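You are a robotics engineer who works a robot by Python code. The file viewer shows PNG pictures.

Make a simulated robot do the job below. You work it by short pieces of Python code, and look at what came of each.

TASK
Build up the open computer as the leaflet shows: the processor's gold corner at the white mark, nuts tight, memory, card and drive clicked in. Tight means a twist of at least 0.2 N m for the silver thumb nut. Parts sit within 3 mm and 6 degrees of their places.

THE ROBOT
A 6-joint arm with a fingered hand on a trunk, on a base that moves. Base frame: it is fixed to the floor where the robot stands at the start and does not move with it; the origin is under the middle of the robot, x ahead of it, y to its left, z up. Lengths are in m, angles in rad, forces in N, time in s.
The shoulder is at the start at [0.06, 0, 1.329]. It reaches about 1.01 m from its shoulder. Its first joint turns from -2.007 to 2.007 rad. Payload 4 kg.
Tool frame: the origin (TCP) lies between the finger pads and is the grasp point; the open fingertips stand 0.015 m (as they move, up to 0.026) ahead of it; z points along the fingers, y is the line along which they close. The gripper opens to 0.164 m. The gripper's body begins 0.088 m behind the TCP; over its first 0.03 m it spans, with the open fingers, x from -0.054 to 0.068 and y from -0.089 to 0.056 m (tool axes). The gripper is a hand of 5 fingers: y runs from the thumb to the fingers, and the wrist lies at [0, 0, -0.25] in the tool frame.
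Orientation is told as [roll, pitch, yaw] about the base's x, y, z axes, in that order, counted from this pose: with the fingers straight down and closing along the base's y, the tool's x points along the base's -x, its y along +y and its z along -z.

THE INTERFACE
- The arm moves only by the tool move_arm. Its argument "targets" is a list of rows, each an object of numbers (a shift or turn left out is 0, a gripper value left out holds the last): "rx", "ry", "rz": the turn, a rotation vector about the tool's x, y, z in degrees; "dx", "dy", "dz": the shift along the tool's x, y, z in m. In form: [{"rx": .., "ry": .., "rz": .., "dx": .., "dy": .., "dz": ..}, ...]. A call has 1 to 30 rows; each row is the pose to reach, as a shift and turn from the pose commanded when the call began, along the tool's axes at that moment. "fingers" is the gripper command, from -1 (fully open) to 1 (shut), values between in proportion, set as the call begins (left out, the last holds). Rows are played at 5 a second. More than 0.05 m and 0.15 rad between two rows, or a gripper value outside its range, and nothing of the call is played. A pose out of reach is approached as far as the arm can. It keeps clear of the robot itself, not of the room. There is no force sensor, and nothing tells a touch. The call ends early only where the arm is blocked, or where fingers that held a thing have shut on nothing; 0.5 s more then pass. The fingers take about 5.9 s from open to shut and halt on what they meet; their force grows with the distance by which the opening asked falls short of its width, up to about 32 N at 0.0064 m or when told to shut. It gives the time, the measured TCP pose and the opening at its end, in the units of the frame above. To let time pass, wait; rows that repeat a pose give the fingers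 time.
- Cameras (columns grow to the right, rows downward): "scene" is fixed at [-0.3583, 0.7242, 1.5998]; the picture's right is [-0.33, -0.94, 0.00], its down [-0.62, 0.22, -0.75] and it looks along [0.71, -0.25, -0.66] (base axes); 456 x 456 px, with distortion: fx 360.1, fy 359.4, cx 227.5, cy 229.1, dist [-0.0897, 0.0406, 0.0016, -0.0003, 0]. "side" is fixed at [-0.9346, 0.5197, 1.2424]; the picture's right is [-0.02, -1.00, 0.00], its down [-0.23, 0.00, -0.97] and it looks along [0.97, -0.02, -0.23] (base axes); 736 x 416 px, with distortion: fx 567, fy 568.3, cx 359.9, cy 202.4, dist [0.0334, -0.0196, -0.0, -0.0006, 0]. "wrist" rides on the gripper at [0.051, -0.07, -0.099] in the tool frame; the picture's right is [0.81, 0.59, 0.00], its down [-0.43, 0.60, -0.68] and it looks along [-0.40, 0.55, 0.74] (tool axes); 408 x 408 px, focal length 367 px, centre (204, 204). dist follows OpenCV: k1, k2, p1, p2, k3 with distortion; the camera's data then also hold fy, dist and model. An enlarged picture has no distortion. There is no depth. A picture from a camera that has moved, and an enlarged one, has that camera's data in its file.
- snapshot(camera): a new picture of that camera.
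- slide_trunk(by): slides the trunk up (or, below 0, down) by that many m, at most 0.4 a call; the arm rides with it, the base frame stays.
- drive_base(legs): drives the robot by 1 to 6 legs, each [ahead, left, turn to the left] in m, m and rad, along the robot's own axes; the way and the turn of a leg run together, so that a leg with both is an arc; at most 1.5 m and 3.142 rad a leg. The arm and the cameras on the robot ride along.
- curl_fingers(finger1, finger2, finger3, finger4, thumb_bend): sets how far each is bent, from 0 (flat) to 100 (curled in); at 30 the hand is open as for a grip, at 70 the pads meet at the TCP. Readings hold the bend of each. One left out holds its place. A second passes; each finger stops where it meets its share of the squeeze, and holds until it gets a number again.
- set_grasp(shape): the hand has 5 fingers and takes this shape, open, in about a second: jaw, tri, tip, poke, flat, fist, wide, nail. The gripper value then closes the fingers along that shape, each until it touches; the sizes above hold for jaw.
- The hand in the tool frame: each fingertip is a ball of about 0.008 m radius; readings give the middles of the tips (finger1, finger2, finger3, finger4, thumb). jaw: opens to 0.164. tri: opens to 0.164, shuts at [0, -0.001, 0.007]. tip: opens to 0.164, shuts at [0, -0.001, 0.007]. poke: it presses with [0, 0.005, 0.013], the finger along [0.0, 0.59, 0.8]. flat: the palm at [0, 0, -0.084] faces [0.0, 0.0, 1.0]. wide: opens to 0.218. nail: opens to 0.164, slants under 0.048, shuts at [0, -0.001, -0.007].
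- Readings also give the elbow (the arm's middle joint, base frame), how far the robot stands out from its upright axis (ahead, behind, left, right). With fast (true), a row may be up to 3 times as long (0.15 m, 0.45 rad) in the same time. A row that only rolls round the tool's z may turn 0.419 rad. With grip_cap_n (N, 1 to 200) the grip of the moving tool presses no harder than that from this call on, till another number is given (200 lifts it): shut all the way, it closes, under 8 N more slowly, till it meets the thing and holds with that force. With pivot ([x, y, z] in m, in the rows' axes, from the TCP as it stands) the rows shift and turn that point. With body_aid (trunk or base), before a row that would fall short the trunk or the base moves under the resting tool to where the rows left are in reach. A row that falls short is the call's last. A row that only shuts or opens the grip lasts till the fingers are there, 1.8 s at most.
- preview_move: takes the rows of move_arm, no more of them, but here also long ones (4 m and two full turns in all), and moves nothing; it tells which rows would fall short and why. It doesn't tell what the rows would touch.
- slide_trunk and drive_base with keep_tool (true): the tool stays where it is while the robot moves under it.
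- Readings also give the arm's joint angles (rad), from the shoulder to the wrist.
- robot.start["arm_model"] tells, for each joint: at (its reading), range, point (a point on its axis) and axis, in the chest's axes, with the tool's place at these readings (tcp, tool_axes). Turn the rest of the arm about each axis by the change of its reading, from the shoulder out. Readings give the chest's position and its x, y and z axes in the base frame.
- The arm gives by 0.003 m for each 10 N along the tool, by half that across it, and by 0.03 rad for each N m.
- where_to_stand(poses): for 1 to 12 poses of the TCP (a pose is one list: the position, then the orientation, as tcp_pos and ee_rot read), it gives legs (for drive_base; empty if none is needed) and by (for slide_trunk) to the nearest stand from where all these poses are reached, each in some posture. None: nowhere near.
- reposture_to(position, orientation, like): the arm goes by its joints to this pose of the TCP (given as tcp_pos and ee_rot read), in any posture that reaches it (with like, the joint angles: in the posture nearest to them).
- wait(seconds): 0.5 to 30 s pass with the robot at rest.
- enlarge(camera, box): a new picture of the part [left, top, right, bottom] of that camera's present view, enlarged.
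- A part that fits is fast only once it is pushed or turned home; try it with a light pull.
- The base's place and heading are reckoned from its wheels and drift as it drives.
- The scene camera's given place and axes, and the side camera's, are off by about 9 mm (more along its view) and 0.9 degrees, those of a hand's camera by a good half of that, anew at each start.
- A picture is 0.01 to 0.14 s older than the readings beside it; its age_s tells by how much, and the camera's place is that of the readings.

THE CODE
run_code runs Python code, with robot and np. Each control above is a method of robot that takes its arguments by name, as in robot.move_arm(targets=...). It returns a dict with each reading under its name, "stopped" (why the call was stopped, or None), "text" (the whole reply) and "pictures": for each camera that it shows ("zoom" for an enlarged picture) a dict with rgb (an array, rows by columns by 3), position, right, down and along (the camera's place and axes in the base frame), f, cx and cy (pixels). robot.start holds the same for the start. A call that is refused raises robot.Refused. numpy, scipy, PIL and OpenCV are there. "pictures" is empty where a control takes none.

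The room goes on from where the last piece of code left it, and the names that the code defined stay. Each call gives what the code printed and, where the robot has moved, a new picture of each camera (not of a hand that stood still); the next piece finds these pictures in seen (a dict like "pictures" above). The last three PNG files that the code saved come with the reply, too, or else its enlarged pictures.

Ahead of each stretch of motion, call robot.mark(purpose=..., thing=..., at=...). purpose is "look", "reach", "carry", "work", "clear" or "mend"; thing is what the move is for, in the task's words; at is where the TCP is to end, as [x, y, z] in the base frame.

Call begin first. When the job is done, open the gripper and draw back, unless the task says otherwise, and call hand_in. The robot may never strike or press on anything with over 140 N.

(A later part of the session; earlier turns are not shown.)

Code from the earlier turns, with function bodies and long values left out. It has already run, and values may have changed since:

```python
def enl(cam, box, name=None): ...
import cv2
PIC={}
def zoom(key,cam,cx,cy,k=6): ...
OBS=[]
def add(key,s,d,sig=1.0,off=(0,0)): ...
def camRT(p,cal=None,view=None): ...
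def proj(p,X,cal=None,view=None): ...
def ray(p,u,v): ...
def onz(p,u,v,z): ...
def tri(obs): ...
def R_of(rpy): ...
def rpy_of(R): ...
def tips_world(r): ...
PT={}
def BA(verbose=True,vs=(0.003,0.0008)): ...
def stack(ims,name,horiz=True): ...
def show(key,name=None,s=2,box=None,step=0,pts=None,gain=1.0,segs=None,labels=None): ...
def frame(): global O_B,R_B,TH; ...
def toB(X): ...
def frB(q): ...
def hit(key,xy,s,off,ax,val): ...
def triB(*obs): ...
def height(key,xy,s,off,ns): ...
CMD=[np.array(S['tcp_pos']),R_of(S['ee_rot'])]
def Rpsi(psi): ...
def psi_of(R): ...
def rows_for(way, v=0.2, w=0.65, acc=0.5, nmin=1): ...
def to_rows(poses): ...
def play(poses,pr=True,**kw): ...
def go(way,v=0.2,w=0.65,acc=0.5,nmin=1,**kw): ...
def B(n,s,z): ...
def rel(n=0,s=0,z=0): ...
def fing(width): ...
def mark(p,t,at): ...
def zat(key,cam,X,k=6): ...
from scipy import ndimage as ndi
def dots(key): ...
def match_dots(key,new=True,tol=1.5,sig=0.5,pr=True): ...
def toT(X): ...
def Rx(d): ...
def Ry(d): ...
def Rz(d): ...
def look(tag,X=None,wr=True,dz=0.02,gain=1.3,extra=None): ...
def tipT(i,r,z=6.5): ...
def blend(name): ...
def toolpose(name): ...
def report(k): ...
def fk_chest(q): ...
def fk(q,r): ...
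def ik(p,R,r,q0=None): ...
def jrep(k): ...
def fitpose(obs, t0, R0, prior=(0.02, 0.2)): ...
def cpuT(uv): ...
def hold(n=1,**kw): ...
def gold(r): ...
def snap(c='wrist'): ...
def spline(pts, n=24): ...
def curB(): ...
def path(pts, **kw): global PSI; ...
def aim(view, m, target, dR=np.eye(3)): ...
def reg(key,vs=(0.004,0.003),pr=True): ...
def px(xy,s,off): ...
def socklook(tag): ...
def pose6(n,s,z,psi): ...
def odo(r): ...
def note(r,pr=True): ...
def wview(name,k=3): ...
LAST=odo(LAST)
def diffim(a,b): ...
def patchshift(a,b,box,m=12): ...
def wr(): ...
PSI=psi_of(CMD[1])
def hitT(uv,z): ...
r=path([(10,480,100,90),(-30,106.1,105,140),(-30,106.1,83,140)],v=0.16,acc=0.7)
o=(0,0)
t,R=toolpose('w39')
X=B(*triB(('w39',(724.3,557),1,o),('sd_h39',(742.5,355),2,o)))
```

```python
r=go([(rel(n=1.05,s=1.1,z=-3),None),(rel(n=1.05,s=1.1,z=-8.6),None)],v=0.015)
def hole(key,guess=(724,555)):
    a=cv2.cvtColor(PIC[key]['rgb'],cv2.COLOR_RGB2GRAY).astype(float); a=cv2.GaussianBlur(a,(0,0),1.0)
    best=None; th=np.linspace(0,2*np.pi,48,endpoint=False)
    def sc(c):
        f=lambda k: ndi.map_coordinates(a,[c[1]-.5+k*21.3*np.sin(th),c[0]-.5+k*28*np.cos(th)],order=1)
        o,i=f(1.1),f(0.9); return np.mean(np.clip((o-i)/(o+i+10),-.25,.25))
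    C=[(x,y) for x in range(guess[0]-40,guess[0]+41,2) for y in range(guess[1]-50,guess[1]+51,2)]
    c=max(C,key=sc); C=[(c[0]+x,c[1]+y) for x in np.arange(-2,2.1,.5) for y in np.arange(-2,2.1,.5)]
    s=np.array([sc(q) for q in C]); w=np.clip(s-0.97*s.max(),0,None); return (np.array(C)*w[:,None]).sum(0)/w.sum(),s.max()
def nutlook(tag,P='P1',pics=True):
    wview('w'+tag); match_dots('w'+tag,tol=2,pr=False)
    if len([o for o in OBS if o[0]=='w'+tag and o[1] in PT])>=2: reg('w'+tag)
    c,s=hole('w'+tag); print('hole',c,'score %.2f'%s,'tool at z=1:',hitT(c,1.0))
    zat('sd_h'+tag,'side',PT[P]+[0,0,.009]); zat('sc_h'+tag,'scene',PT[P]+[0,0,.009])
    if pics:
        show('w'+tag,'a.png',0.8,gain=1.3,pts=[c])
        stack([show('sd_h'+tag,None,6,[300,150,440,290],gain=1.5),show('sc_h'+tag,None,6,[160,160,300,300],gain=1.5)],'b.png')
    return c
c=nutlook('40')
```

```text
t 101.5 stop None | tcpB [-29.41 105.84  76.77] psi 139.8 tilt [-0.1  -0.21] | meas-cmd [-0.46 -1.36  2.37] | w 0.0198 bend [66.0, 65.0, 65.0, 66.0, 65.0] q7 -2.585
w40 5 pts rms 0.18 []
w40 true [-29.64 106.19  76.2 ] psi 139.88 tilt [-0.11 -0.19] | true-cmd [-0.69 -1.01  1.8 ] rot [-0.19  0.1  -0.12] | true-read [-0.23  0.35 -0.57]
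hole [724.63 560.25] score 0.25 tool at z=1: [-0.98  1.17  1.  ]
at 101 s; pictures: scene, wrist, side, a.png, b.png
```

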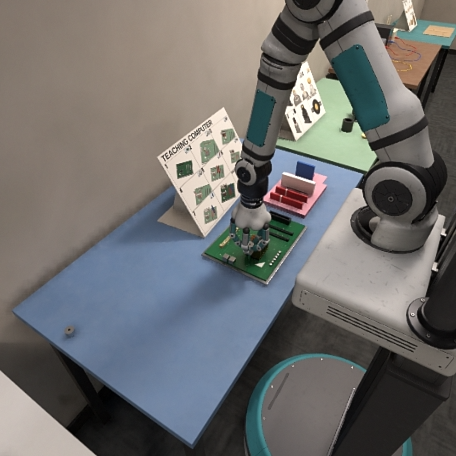

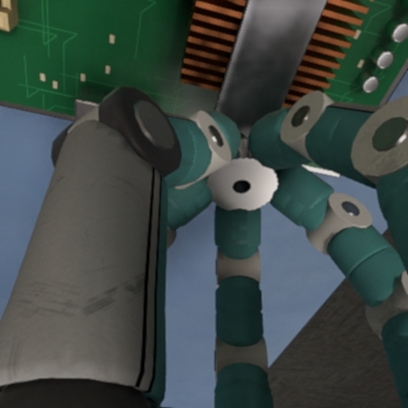

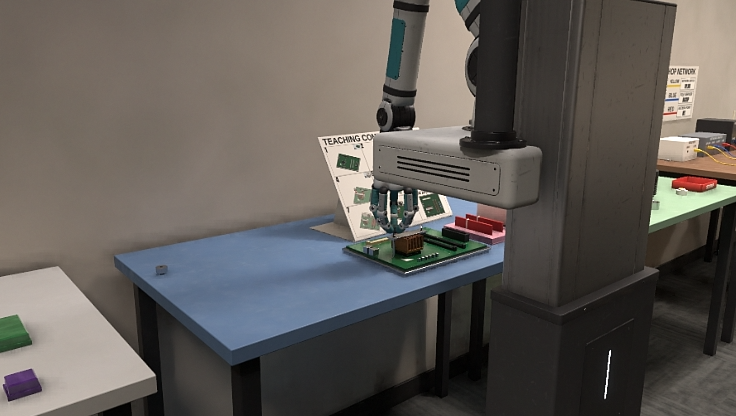

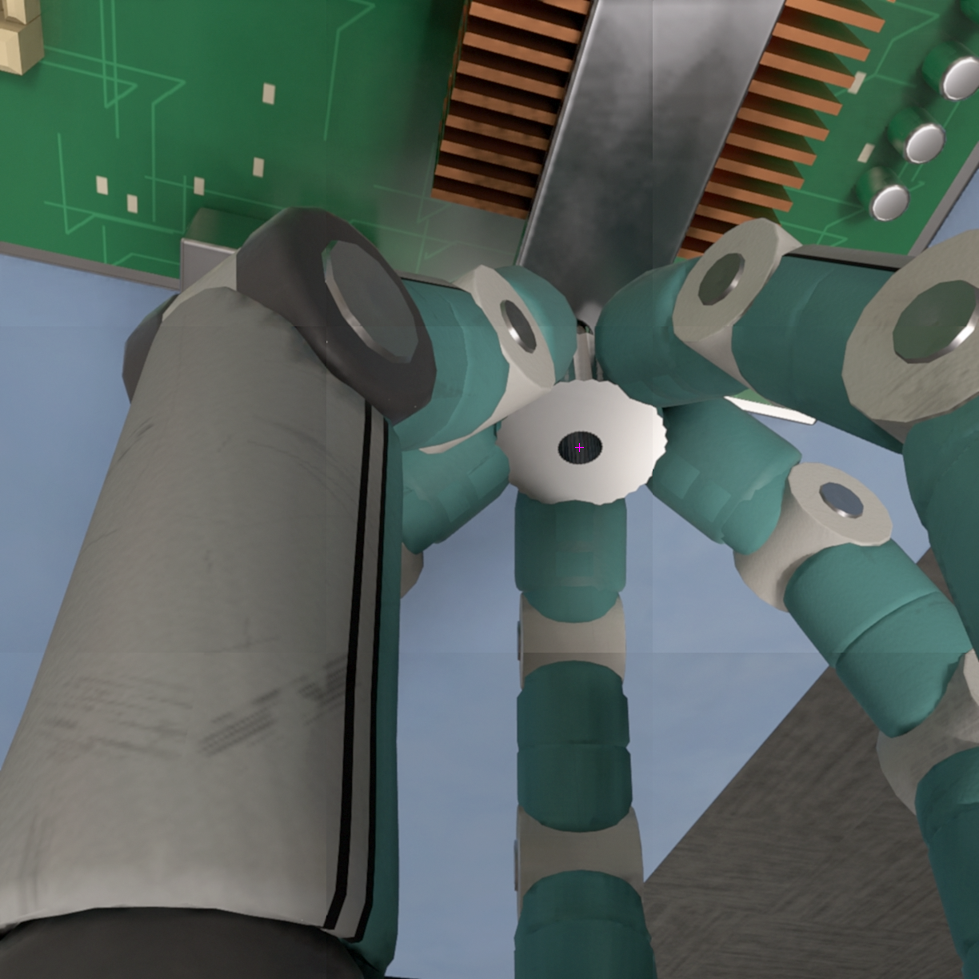

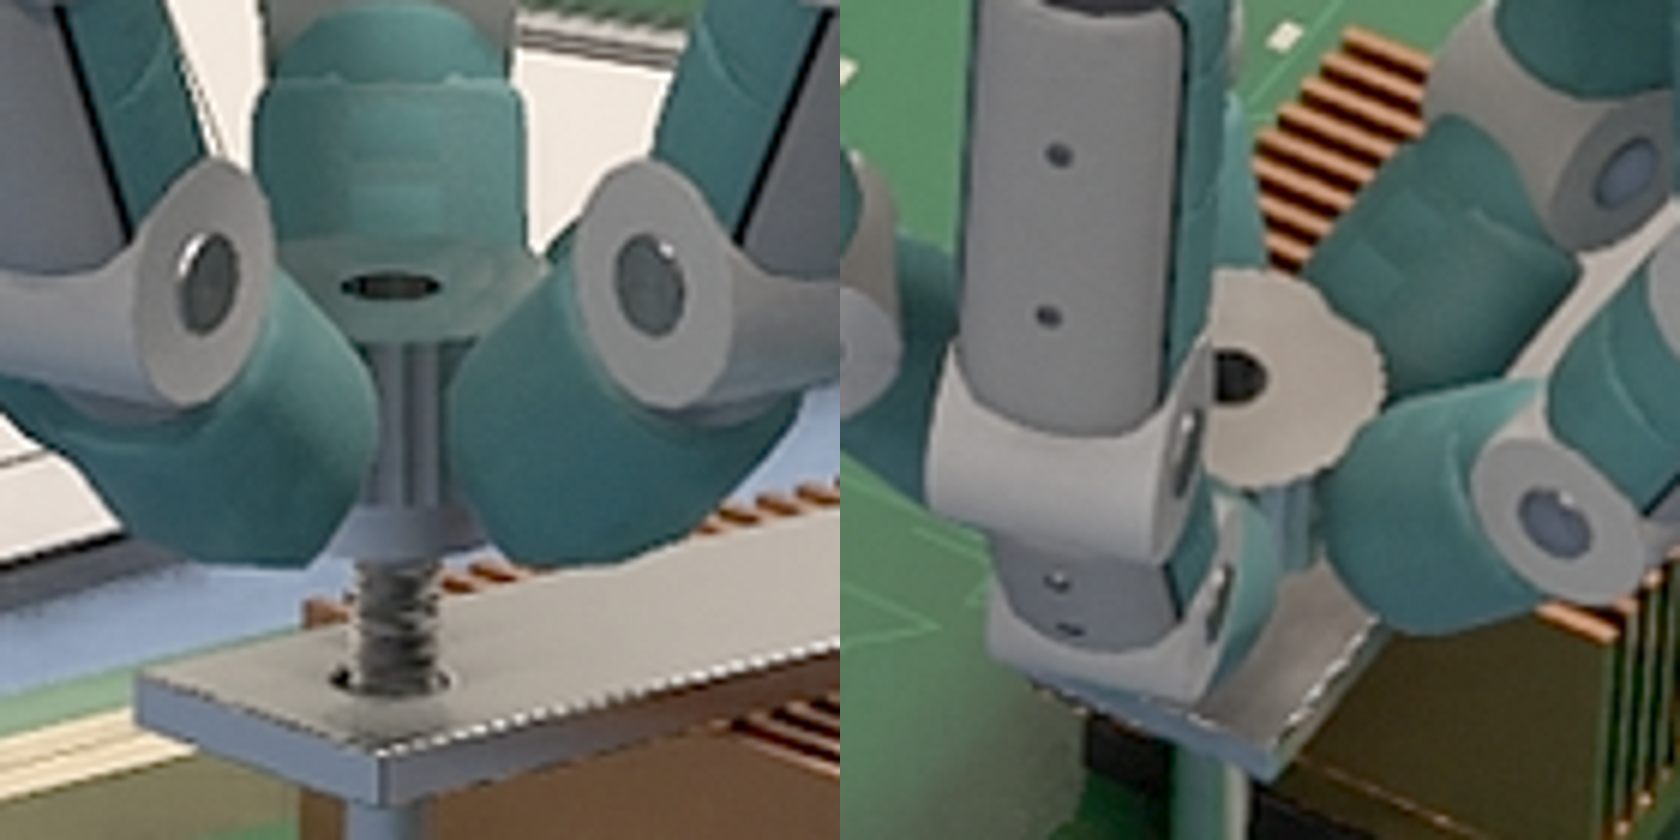

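```python
X=triB(('w40',c,1,o),('sd_h40',(391,286),6,(300,150))); print(X)
def spin(deg,dz=0,step=20,shift=(0,0),**kw):
    global PSI
    n=int(np.ceil(abs(deg)/step)); w=np.array([0.4]+[1]*max(n-1,1)+[0.6]) if n>2 else np.ones(n); u=np.cumsum(w)/w.sum()
    p0,R0=CMD[0].copy(),CMD[1].copy(); d=R_B@np.array([shift[0],shift[1],dz])/1000
    PSI-=deg
    return play([(p0+d*k,R0@Rz(deg*k)) for k in u],**kw)
mark('work','thumb nut',B(-30,106,65))
e=np.array([-29.9,106.2])-X[:2]; print(e)
r=go([(rel(n=e[0]*0.7,s=e[1]*0.7,z=-1.0),None)],v=0.01)
r=spin(288,-1.2,step=16); print(r['text'])
c=nutlook('41')
```

```text
[-29.8  107.24  75.67]
[-0.1  -1.04]
t 102.1 stop None | tcpB [-28.6  105.58  75.07] psi 139.8 tilt [-0.1  -0.21] | meas-cmd [ 0.42 -0.89  1.67] | w 0.0198 bend [66.0, 65.0, 65.0, 66.0, 65.0] q7 -2.583
t 106.3 stop None | tcpB [-28.6  106.22  73.97] psi -148.1 tilt [-0.02 -0.08] | meas-cmd [ 0.42 -0.25  1.77] | w 0.0199 bend [66.0, 65.0, 65.0, 66.0, 65.0] q7 2.428
clock: 106.3
tcp_pos: [0.335, 0.4219, 0.89]
ee_rot: [0.001, 0.001, 2.804]
grip_width: 0.0199
shape: jaw
bend: [66.0, 65.0, 65.0, 66.0, 65.0]
fingertips: [[0.015, -0.0048, 0.0061], [0.0104, 0.0149, 0.0061], [-0.0101, 0.015, 0.0056], [-0.0165, -0.0042, 0.0056], [0.0001, -0.0174, 0.0056]]
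joint angles: [0.152, 0.55, 0.0, 2.396, -0.002, 0.197, 2.428]
elbow: [0.2311, 0.3647, 1.5285]
joints allow a turn about the tool's z of: [0.524, -5.411]
trunk travel left (down, up): [-0.777, 0.213]
robot x, y, heading: [-0.0007, 0.2168, 0.669]
stands out: [0.509, 0.33, 0.308, 0.308]
chest position: [-0.0028, 0.2189, 1.2488]
chest axes: [[0.7834, 0.6215, -0.0014], [-0.6215, 0.7834, -0.0007], [0.0007, 0.0015, 1.0]]
hole [725.71 557.3 ] score 0.21 tool at z=1: [-0.64  0.86  1.  ]
at 106 s; pictures: scene, wrist, side, a.png, b.png
```

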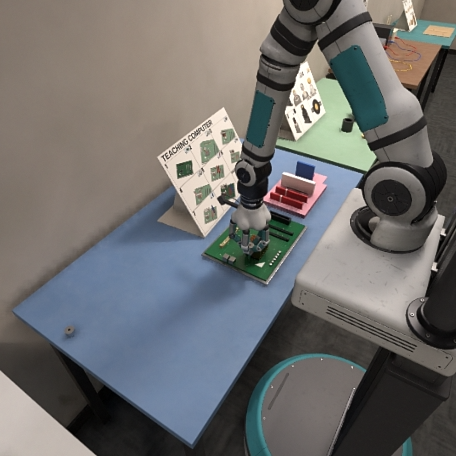

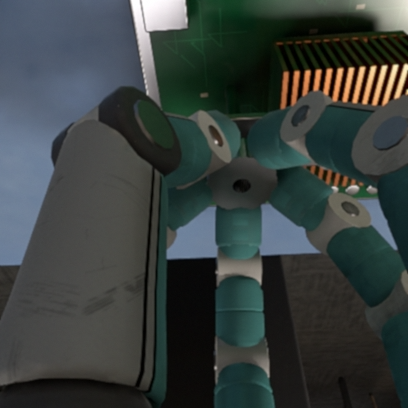

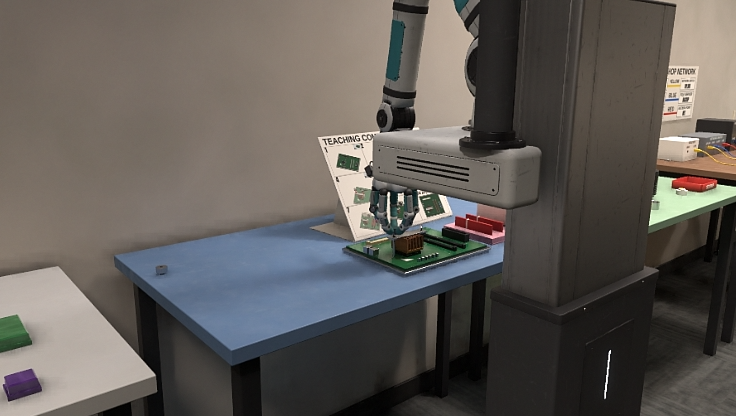

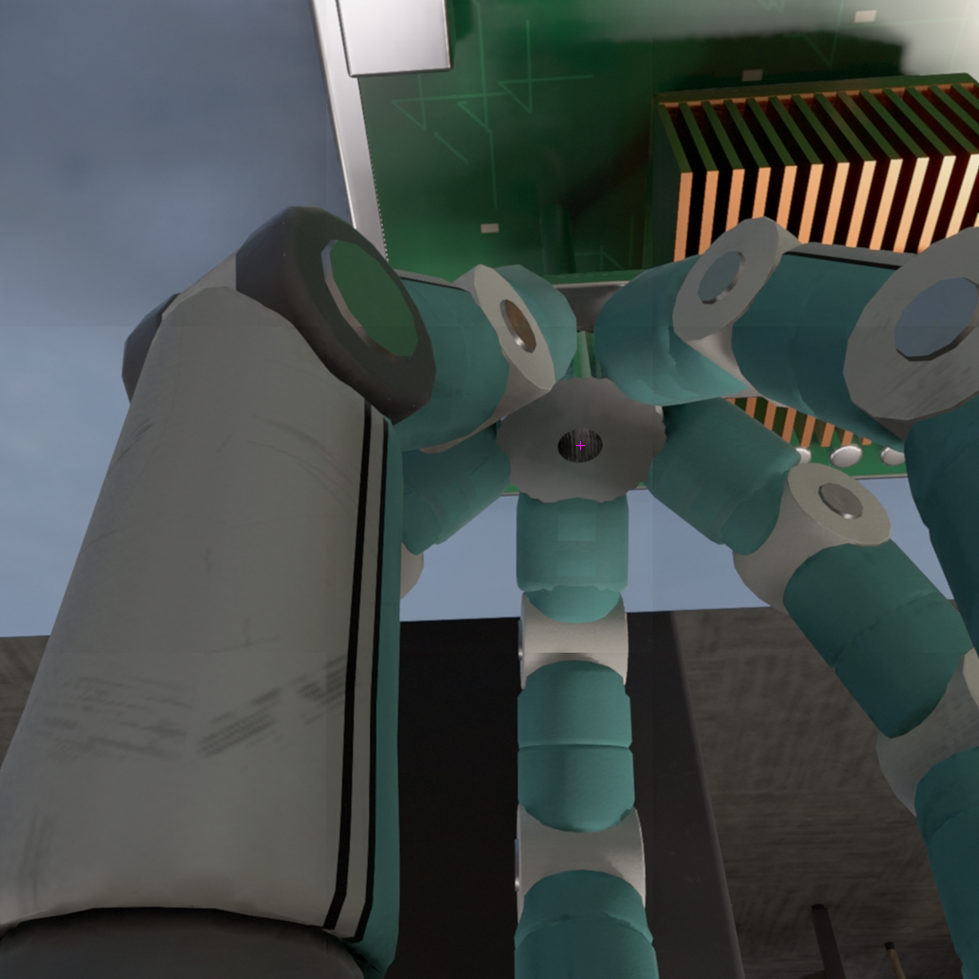

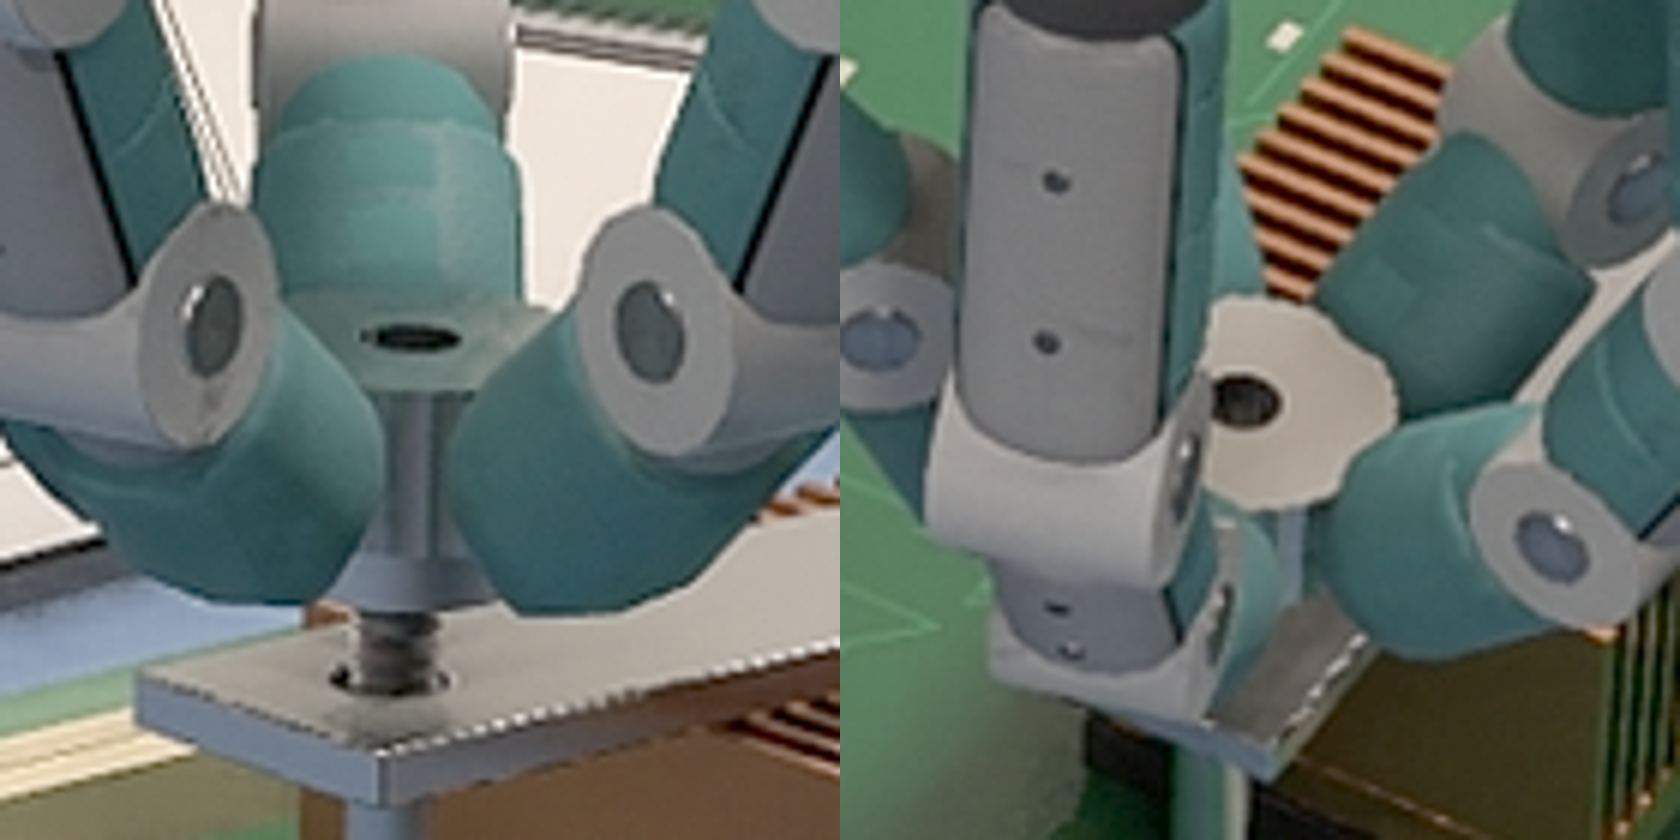

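```python
print(triB(('sc_h41',(1245-840,400),6,(160,160)),('sd_h41',(411,338),6,(300,150))), height('sd_h41',(411,338),6,(300,150),[-29.9,106.2]))
r=hold(1,fingers=fing(0.033))
q7=LAST['joint angles'][-1]
r=spin(np.degrees(-2.9-q7),0,step=23)
c=nutlook('42')
```

```text
[-30.42 105.63  72.1 ] [-30.32 105.75  72.02]
t 107.5 stop None | tcpB [-28.6  106.22  73.47] psi -147.8 tilt [-0.18 -0.04] | meas-cmd [ 0.42 -0.25  1.27] | w 0.0322 bend [62.0, 62.0, 62.0, 62.0, 62.0] q7 2.429
t 111.1 stop None | tcpB [-28.91 107.11  73.27] psi 157.3 tilt [-0.03  0.07] | meas-cmd [0.11 0.64 1.07] | w 0.0331 bend [62.0, 62.0, 62.0, 62.0, 62.0] q7 -2.911
w42 4 pts rms 0.09 []
w42 true [-29.35 106.99  72.27] psi 157.32 tilt [-0.05  0.07] | true-cmd [-0.33  0.51  0.07] rot [ 0.07  0.05 -0.  ] | true-read [-0.45 -0.12 -1.  ]
hole [730.7  532.12] score 0.25 tool at z=1: [ 1.81 -1.99  1.  ]
at 111 s; pictures: scene, wrist, side, a.png, b.png
```

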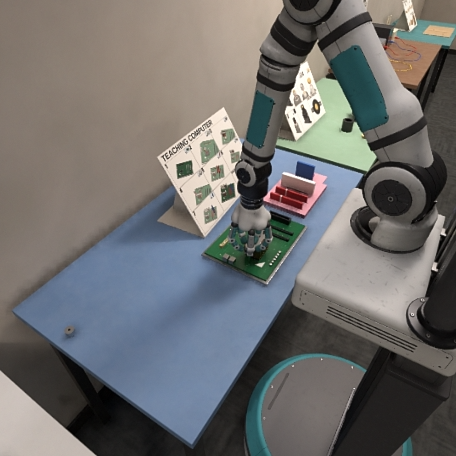

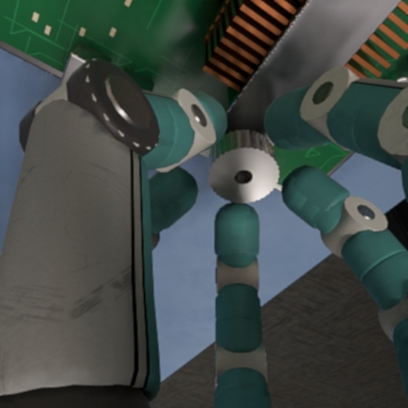

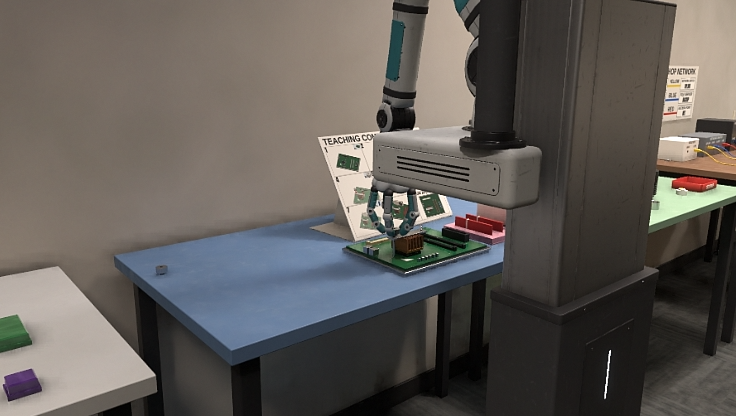

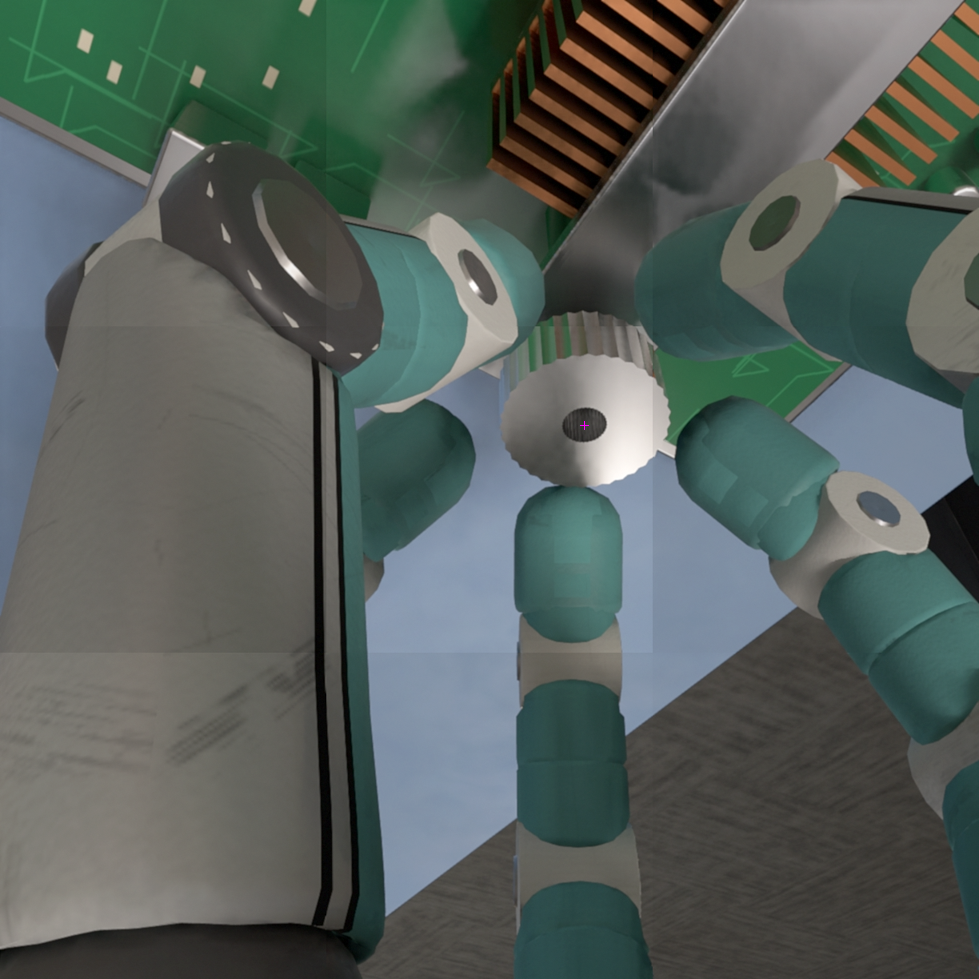

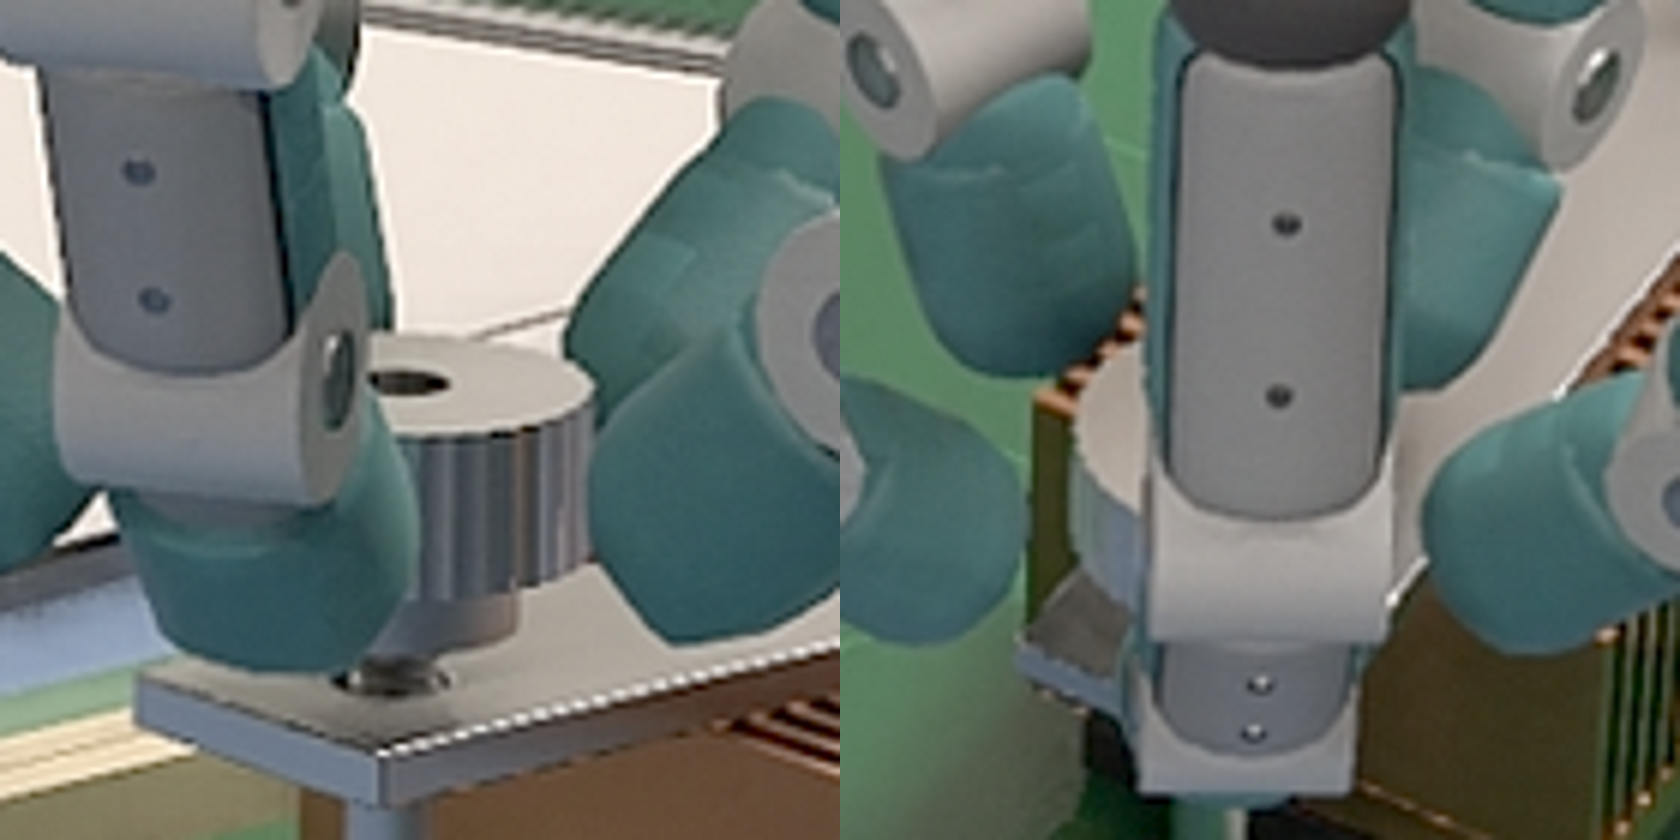

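```python
def nutz(tag,c,P='P1'): return height('w'+tag,c,1,(0,0),toB(PT[P])*1000)
print(nutz('42',c),height('sd_h42',(402,382),6,(300,150),[-29.9,106.2]))
r=go([(rel(n=-0.55,s=-0.8,z=-1.0),None)],v=0.01,fingers=1,grip_cap_n=12)
r=spin(np.degrees(2.93-LAST['joint angles'][-1]),-1.8,step=18)
c=nutlook('43')
```

```text
[-29.73 106.31  68.39] [-29.96 106.14  69.05]
t 112.5 stop None | tcpB [-29.97 106.42  71.87] psi 157.4 tilt [-0.16  0.07] | meas-cmd [-0.4   0.75  0.67] | w 0.0206 bend [66.0, 66.0, 66.0, 66.0, 64.0] q7 -2.913
t 116.9 stop None | tcpB [-28.69 106.42  70.97] psi -177.6 tilt [-0.06  0.05] | meas-cmd [0.88 0.75 1.57] | w 0.0201 bend [66.0, 66.0, 66.0, 66.0, 65.0] q7 2.929
hole [721.97 540.92] score 0.24 tool at z=1: [ 0.31 -1.48  1.  ]
at 117 s; pictures: scene, wrist, side, a.png, b.png
```

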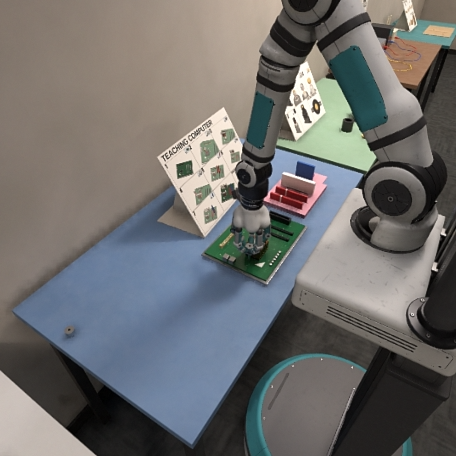

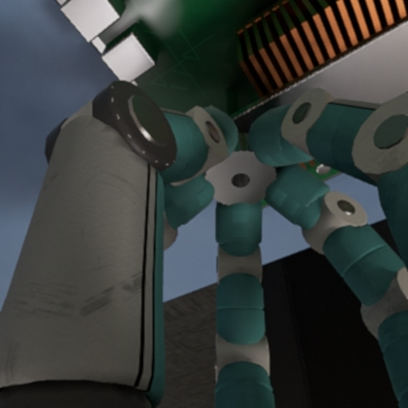

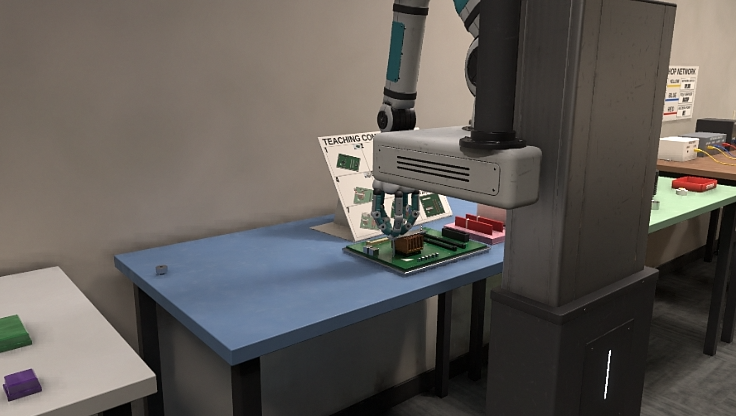

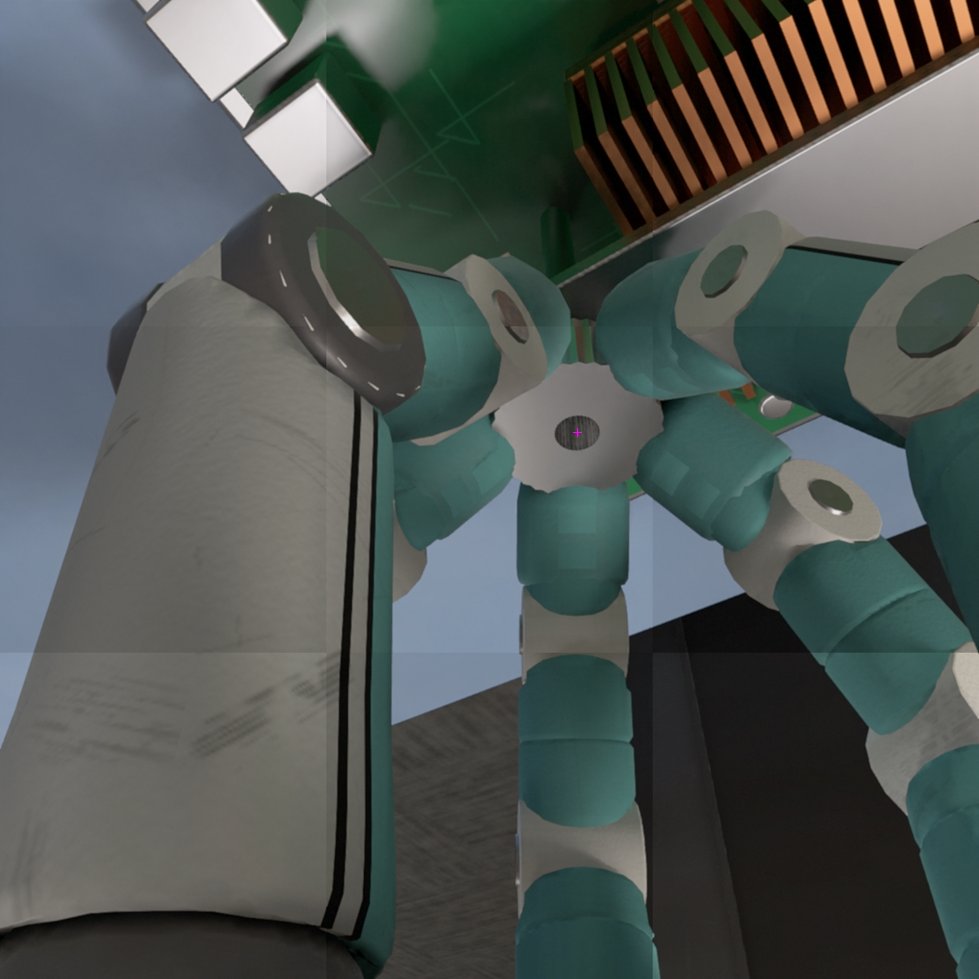

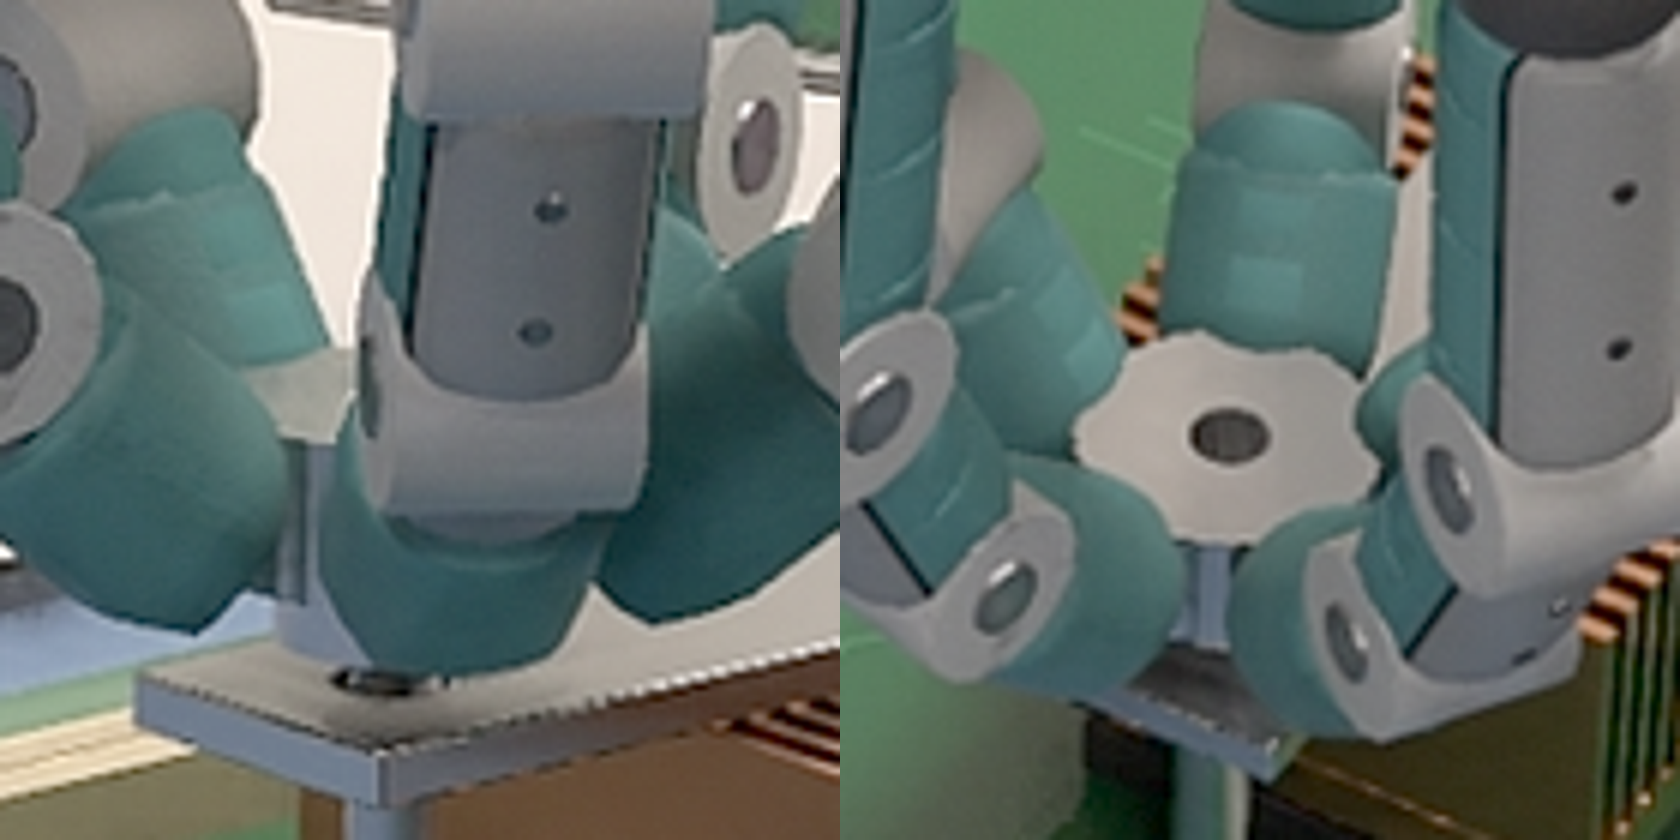

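```python
print('bar',triB(('sc_h39',(463,571),2,o),('sd_h39',(726,551),2,o)),triB(('sc_h39',(380,536),2,o),('sd_h39',(645,526),2,o)))
def spin(deg,dz=0,step=20,shift=(0,0),lead=0,**kw):
    global PSI
    n=int(np.ceil(abs(deg)/step)); w=np.array([0.4]+[1]*max(n-1,1)+[0.6]) if n>2 else np.ones(n); u=np.cumsum(w)/w.sum()
    p0,R0=CMD[0].copy(),CMD[1].copy(); d=R_B@np.array([shift[0],shift[1],dz])/1000
    PSI-=deg
    return play([(p0,R0)]*lead+[(p0+d*k,R0@Rz(deg*k)) for k in u],**kw)
def rewind(**kw): return spin(np.degrees(-2.9-LAST['joint angles'][-1]),step=23,lead=1,fingers=fing(0.032),**kw)
def turn(dz=-0.93,cap=12,**kw): return spin(np.degrees(2.93-LAST['joint angles'][-1]),dz,step=20,lead=1,fingers=1,grip_cap_n=cap,**kw)
def sidez(tag,ref='sd_h42',z0=69.05):
    sh=patchshift(PIC[ref]['rgb'],PIC['sd_h'+tag]['rgb'],[368,208,390,228],14); return z0-sh[1]*0.40,sh
rewind(); c=nutlook('44',pics=False); print(nutz('44',c),sidez('44'))
turn(); rewind(); c=nutlook('45'); print(nutz('45',c),sidez('45'))
```

```text
bar [-41.01 118.09  48.79] [-17.94 118.21  48.51]
t 121.7 stop None | tcpB [-29.1  106.23  70.47] psi 156.6 tilt [-0.03  0.08] | meas-cmd [0.47 0.56 1.07] | w 0.0328 bend [62.0, 62.0, 62.0, 62.0, 62.0] q7 -2.894
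w44 5 pts rms 0.15 []
w44 true [-30.61 105.57  69.25] psi 156.60 tilt [-0.12  0.  ] | true-cmd [-1.04 -0.1  -0.15] rot [0.   0.12 0.08] | true-read [-1.51 -0.66 -1.22]
hole [716.7  547.78] score 0.22 tool at z=1: [-0.73 -0.96  1.  ]
[-29.77 106.27  67.61] (np.float64(68.14920545816422), array([0.13, 2.25, 0.96]))
t 126.8 stop None | tcpB [-28.96 105.61  70.07] psi -177.6 tilt [-0.12  0.17] | meas-cmd [ 0.61 -0.06  1.6 ] | w 0.022 bend [66.0, 66.0, 66.0, 65.0, 64.0] q7 2.929
t 131.4 stop None | tcpB [-30.13 105.91  69.07] psi 156.9 tilt [-0.16  0.07] | meas-cmd [-0.56  0.24  0.6 ] | w 0.032 bend [62.0, 62.0, 62.0, 62.0, 62.0] q7 -2.899
w45 4 pts rms 0.16 []
w45 true [-30.29 105.94  68.46] psi 156.87 tilt [-0.19  0.06] | true-cmd [-0.72  0.27 -0.01] rot [0.06 0.19 0.05] | true-read [-0.16  0.03 -0.61]
hole [720.58 544.95] score 0.21 tool at z=1: [-0.14 -1.06  1.  ]
[-29.77 106.27  66.48] (np.float64(67.17502830028533), array([-0.17,  4.69,  0.95]))
at 131 s; pictures: scene, wrist, side, a.png, b.png
```

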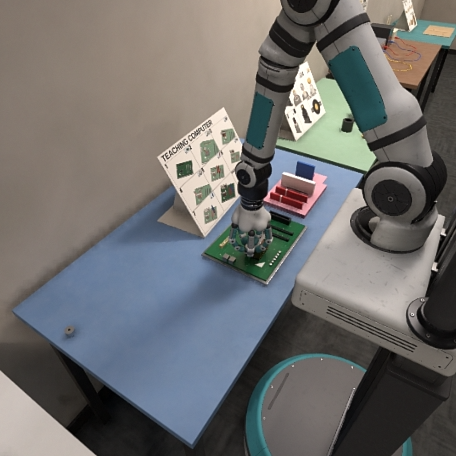

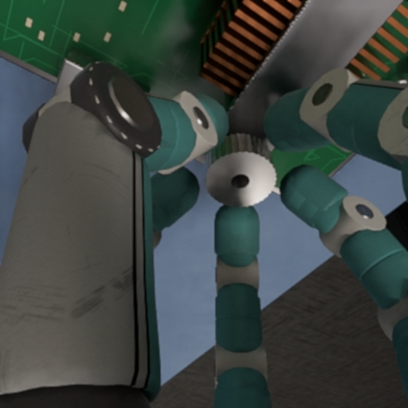

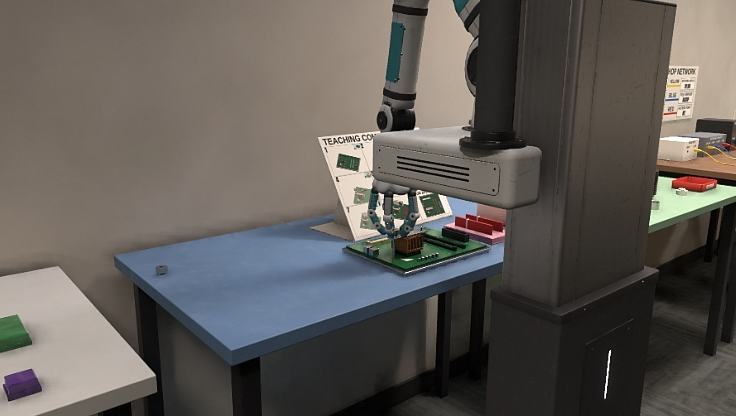

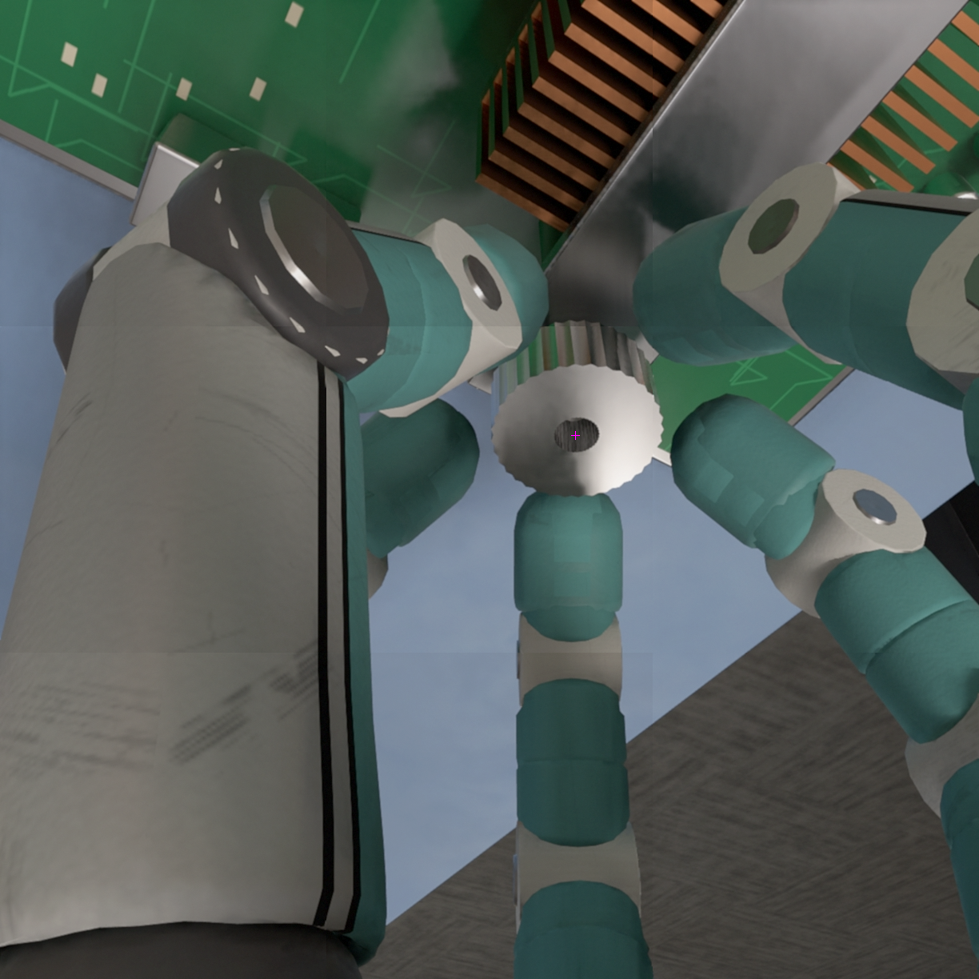

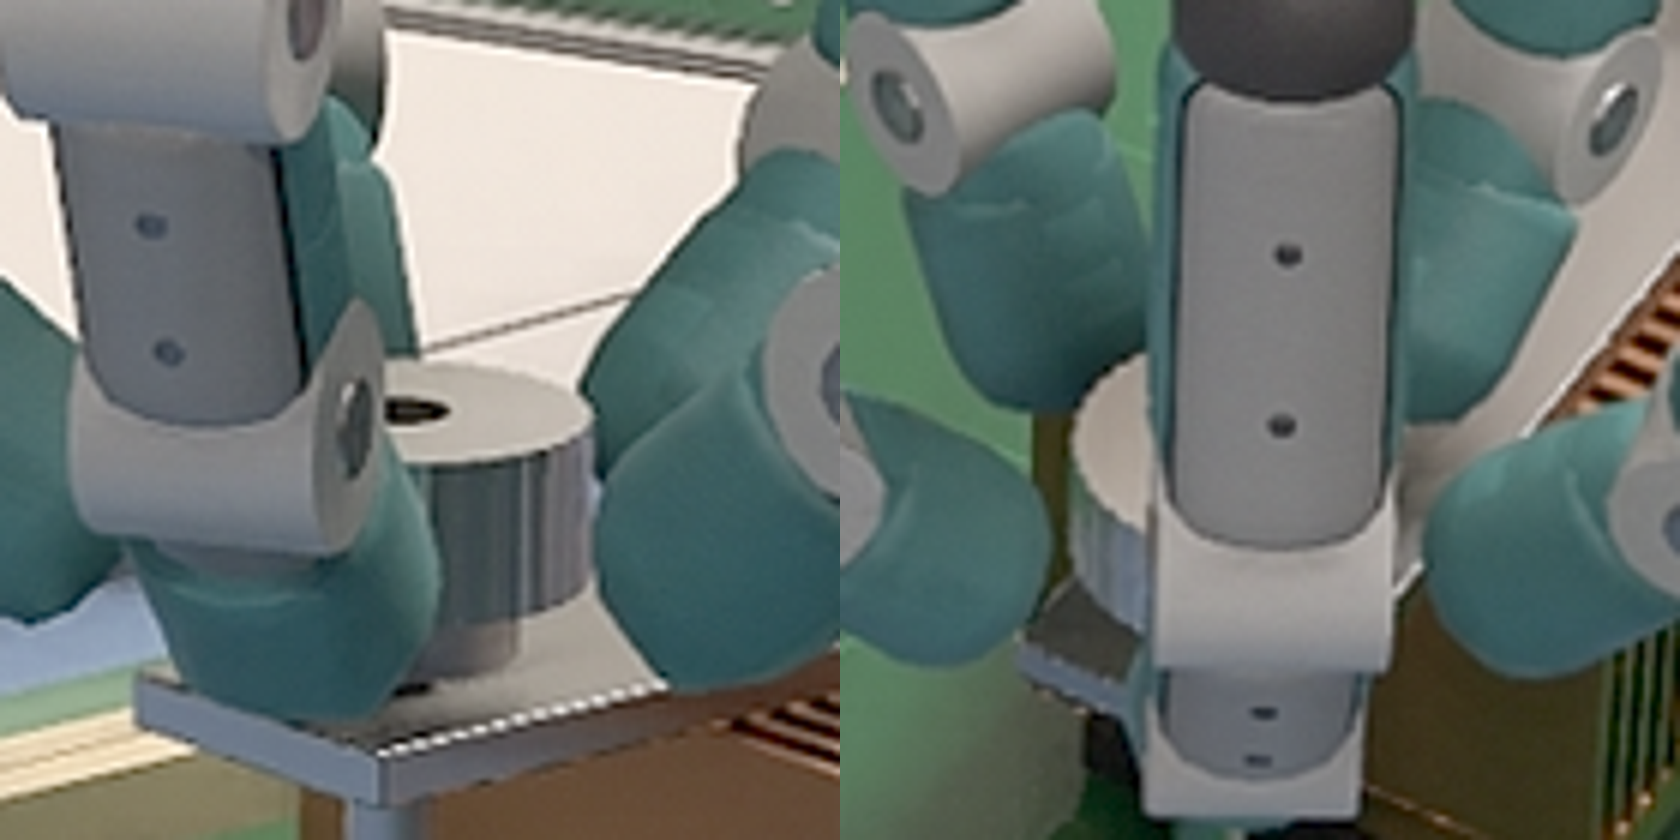

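```python
turn(dz=-0.6); rewind(); c=nutlook('46',pics=False); print(nutz('46',c),sidez('46'))
turn(dz=-0.8); rewind(); c=nutlook('47'); print(nutz('47',c),sidez('47'))
def barshift(tag,ref='sd_h42'):
    u=proj(ref,B(-41,6,48.6)).astype(int); v=proj(ref,B(-41,118,48.6)).astype(int)
    return 'far end up',-0.42*patchshift(PIC[ref]['rgb'],PIC['sd_h'+tag]['rgb'],[u[0]-25,u[1]-3,u[0]+5,u[1]+14],6)[1],'near end up',-0.39*patchshift(PIC[ref]['rgb'],PIC['sd_h'+tag]['rgb'],[v[0]-8,v[1]-3,v[0]+30,v[1]+7],6)[1]
print(barshift('47'))
```

```text
t 136.5 stop None | tcpB [-29.55 105.19  68.17] psi -177.8 tilt [0.11 0.23] | meas-cmd [ 0.02 -0.48  0.3 ] | w 0.0198 bend [66.0, 66.0, 66.0, 66.0, 65.0] q7 2.923
t 141.2 stop None | tcpB [-30.11 105.77  68.67] psi 156.6 tilt [-0.26 -0.01] | meas-cmd [-0.54  0.09  0.8 ] | w 0.0314 bend [62.0, 62.0, 62.0, 62.0, 62.0] q7 -2.894
w46 4 pts rms 0.08 []
w46 true [-31.09 105.73  68.1 ] psi 156.63 tilt [-0.26  0.01] | true-cmd [-1.52  0.06  0.23] rot [0.01 0.26 0.17] | true-read [-0.98 -0.04 -0.57]
hole [712.69 540.44] score 0.18 tool at z=1: [-0.52 -2.16  1.  ]
[-29.69 106.33  65.56] (np.float64(66.2671731069684), array([0.03, 6.96, 0.97]))
t 146.2 stop None | tcpB [-29.47 105.13  66.77] psi -177.4 tilt [ 0.35 -0.04] | meas-cmd [ 0.1  -0.55 -0.3 ] | w 0.0208 bend [66.0, 66.0, 66.0, 65.0, 65.0] q7 2.934
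t 150.9 stop None | tcpB [-28.53 105.66  68.47] psi 157.1 tilt [ 0.19 -0.14] | meas-cmd [ 1.03 -0.02  1.4 ] | w 0.031 bend [62.0, 63.0, 63.0, 62.0, 63.0] q7 -2.901
w47 5 pts rms 0.18 []
w47 true [-29.99 105.47  67.44] psi 157.17 tilt [ 0.21 -0.12] | true-cmd [-0.43 -0.21  0.37] rot [-0.12 -0.21  0.13] | true-read [-1.46 -0.19 -1.02]
hole [721.55 543.87] score 0.19 tool at z=1: [ 0.04 -1.13  1.  ]
[-29.92 106.14  64.61] (np.float64(65.38858995437622), array([0.58, 9.15, 0.96]))
('far end up', np.float64(-0.007614195048809051), 'near end up', np.float64(-0.01286486405879259))
at 151 s; pictures: scene, wrist, side, a.png, b.png
```

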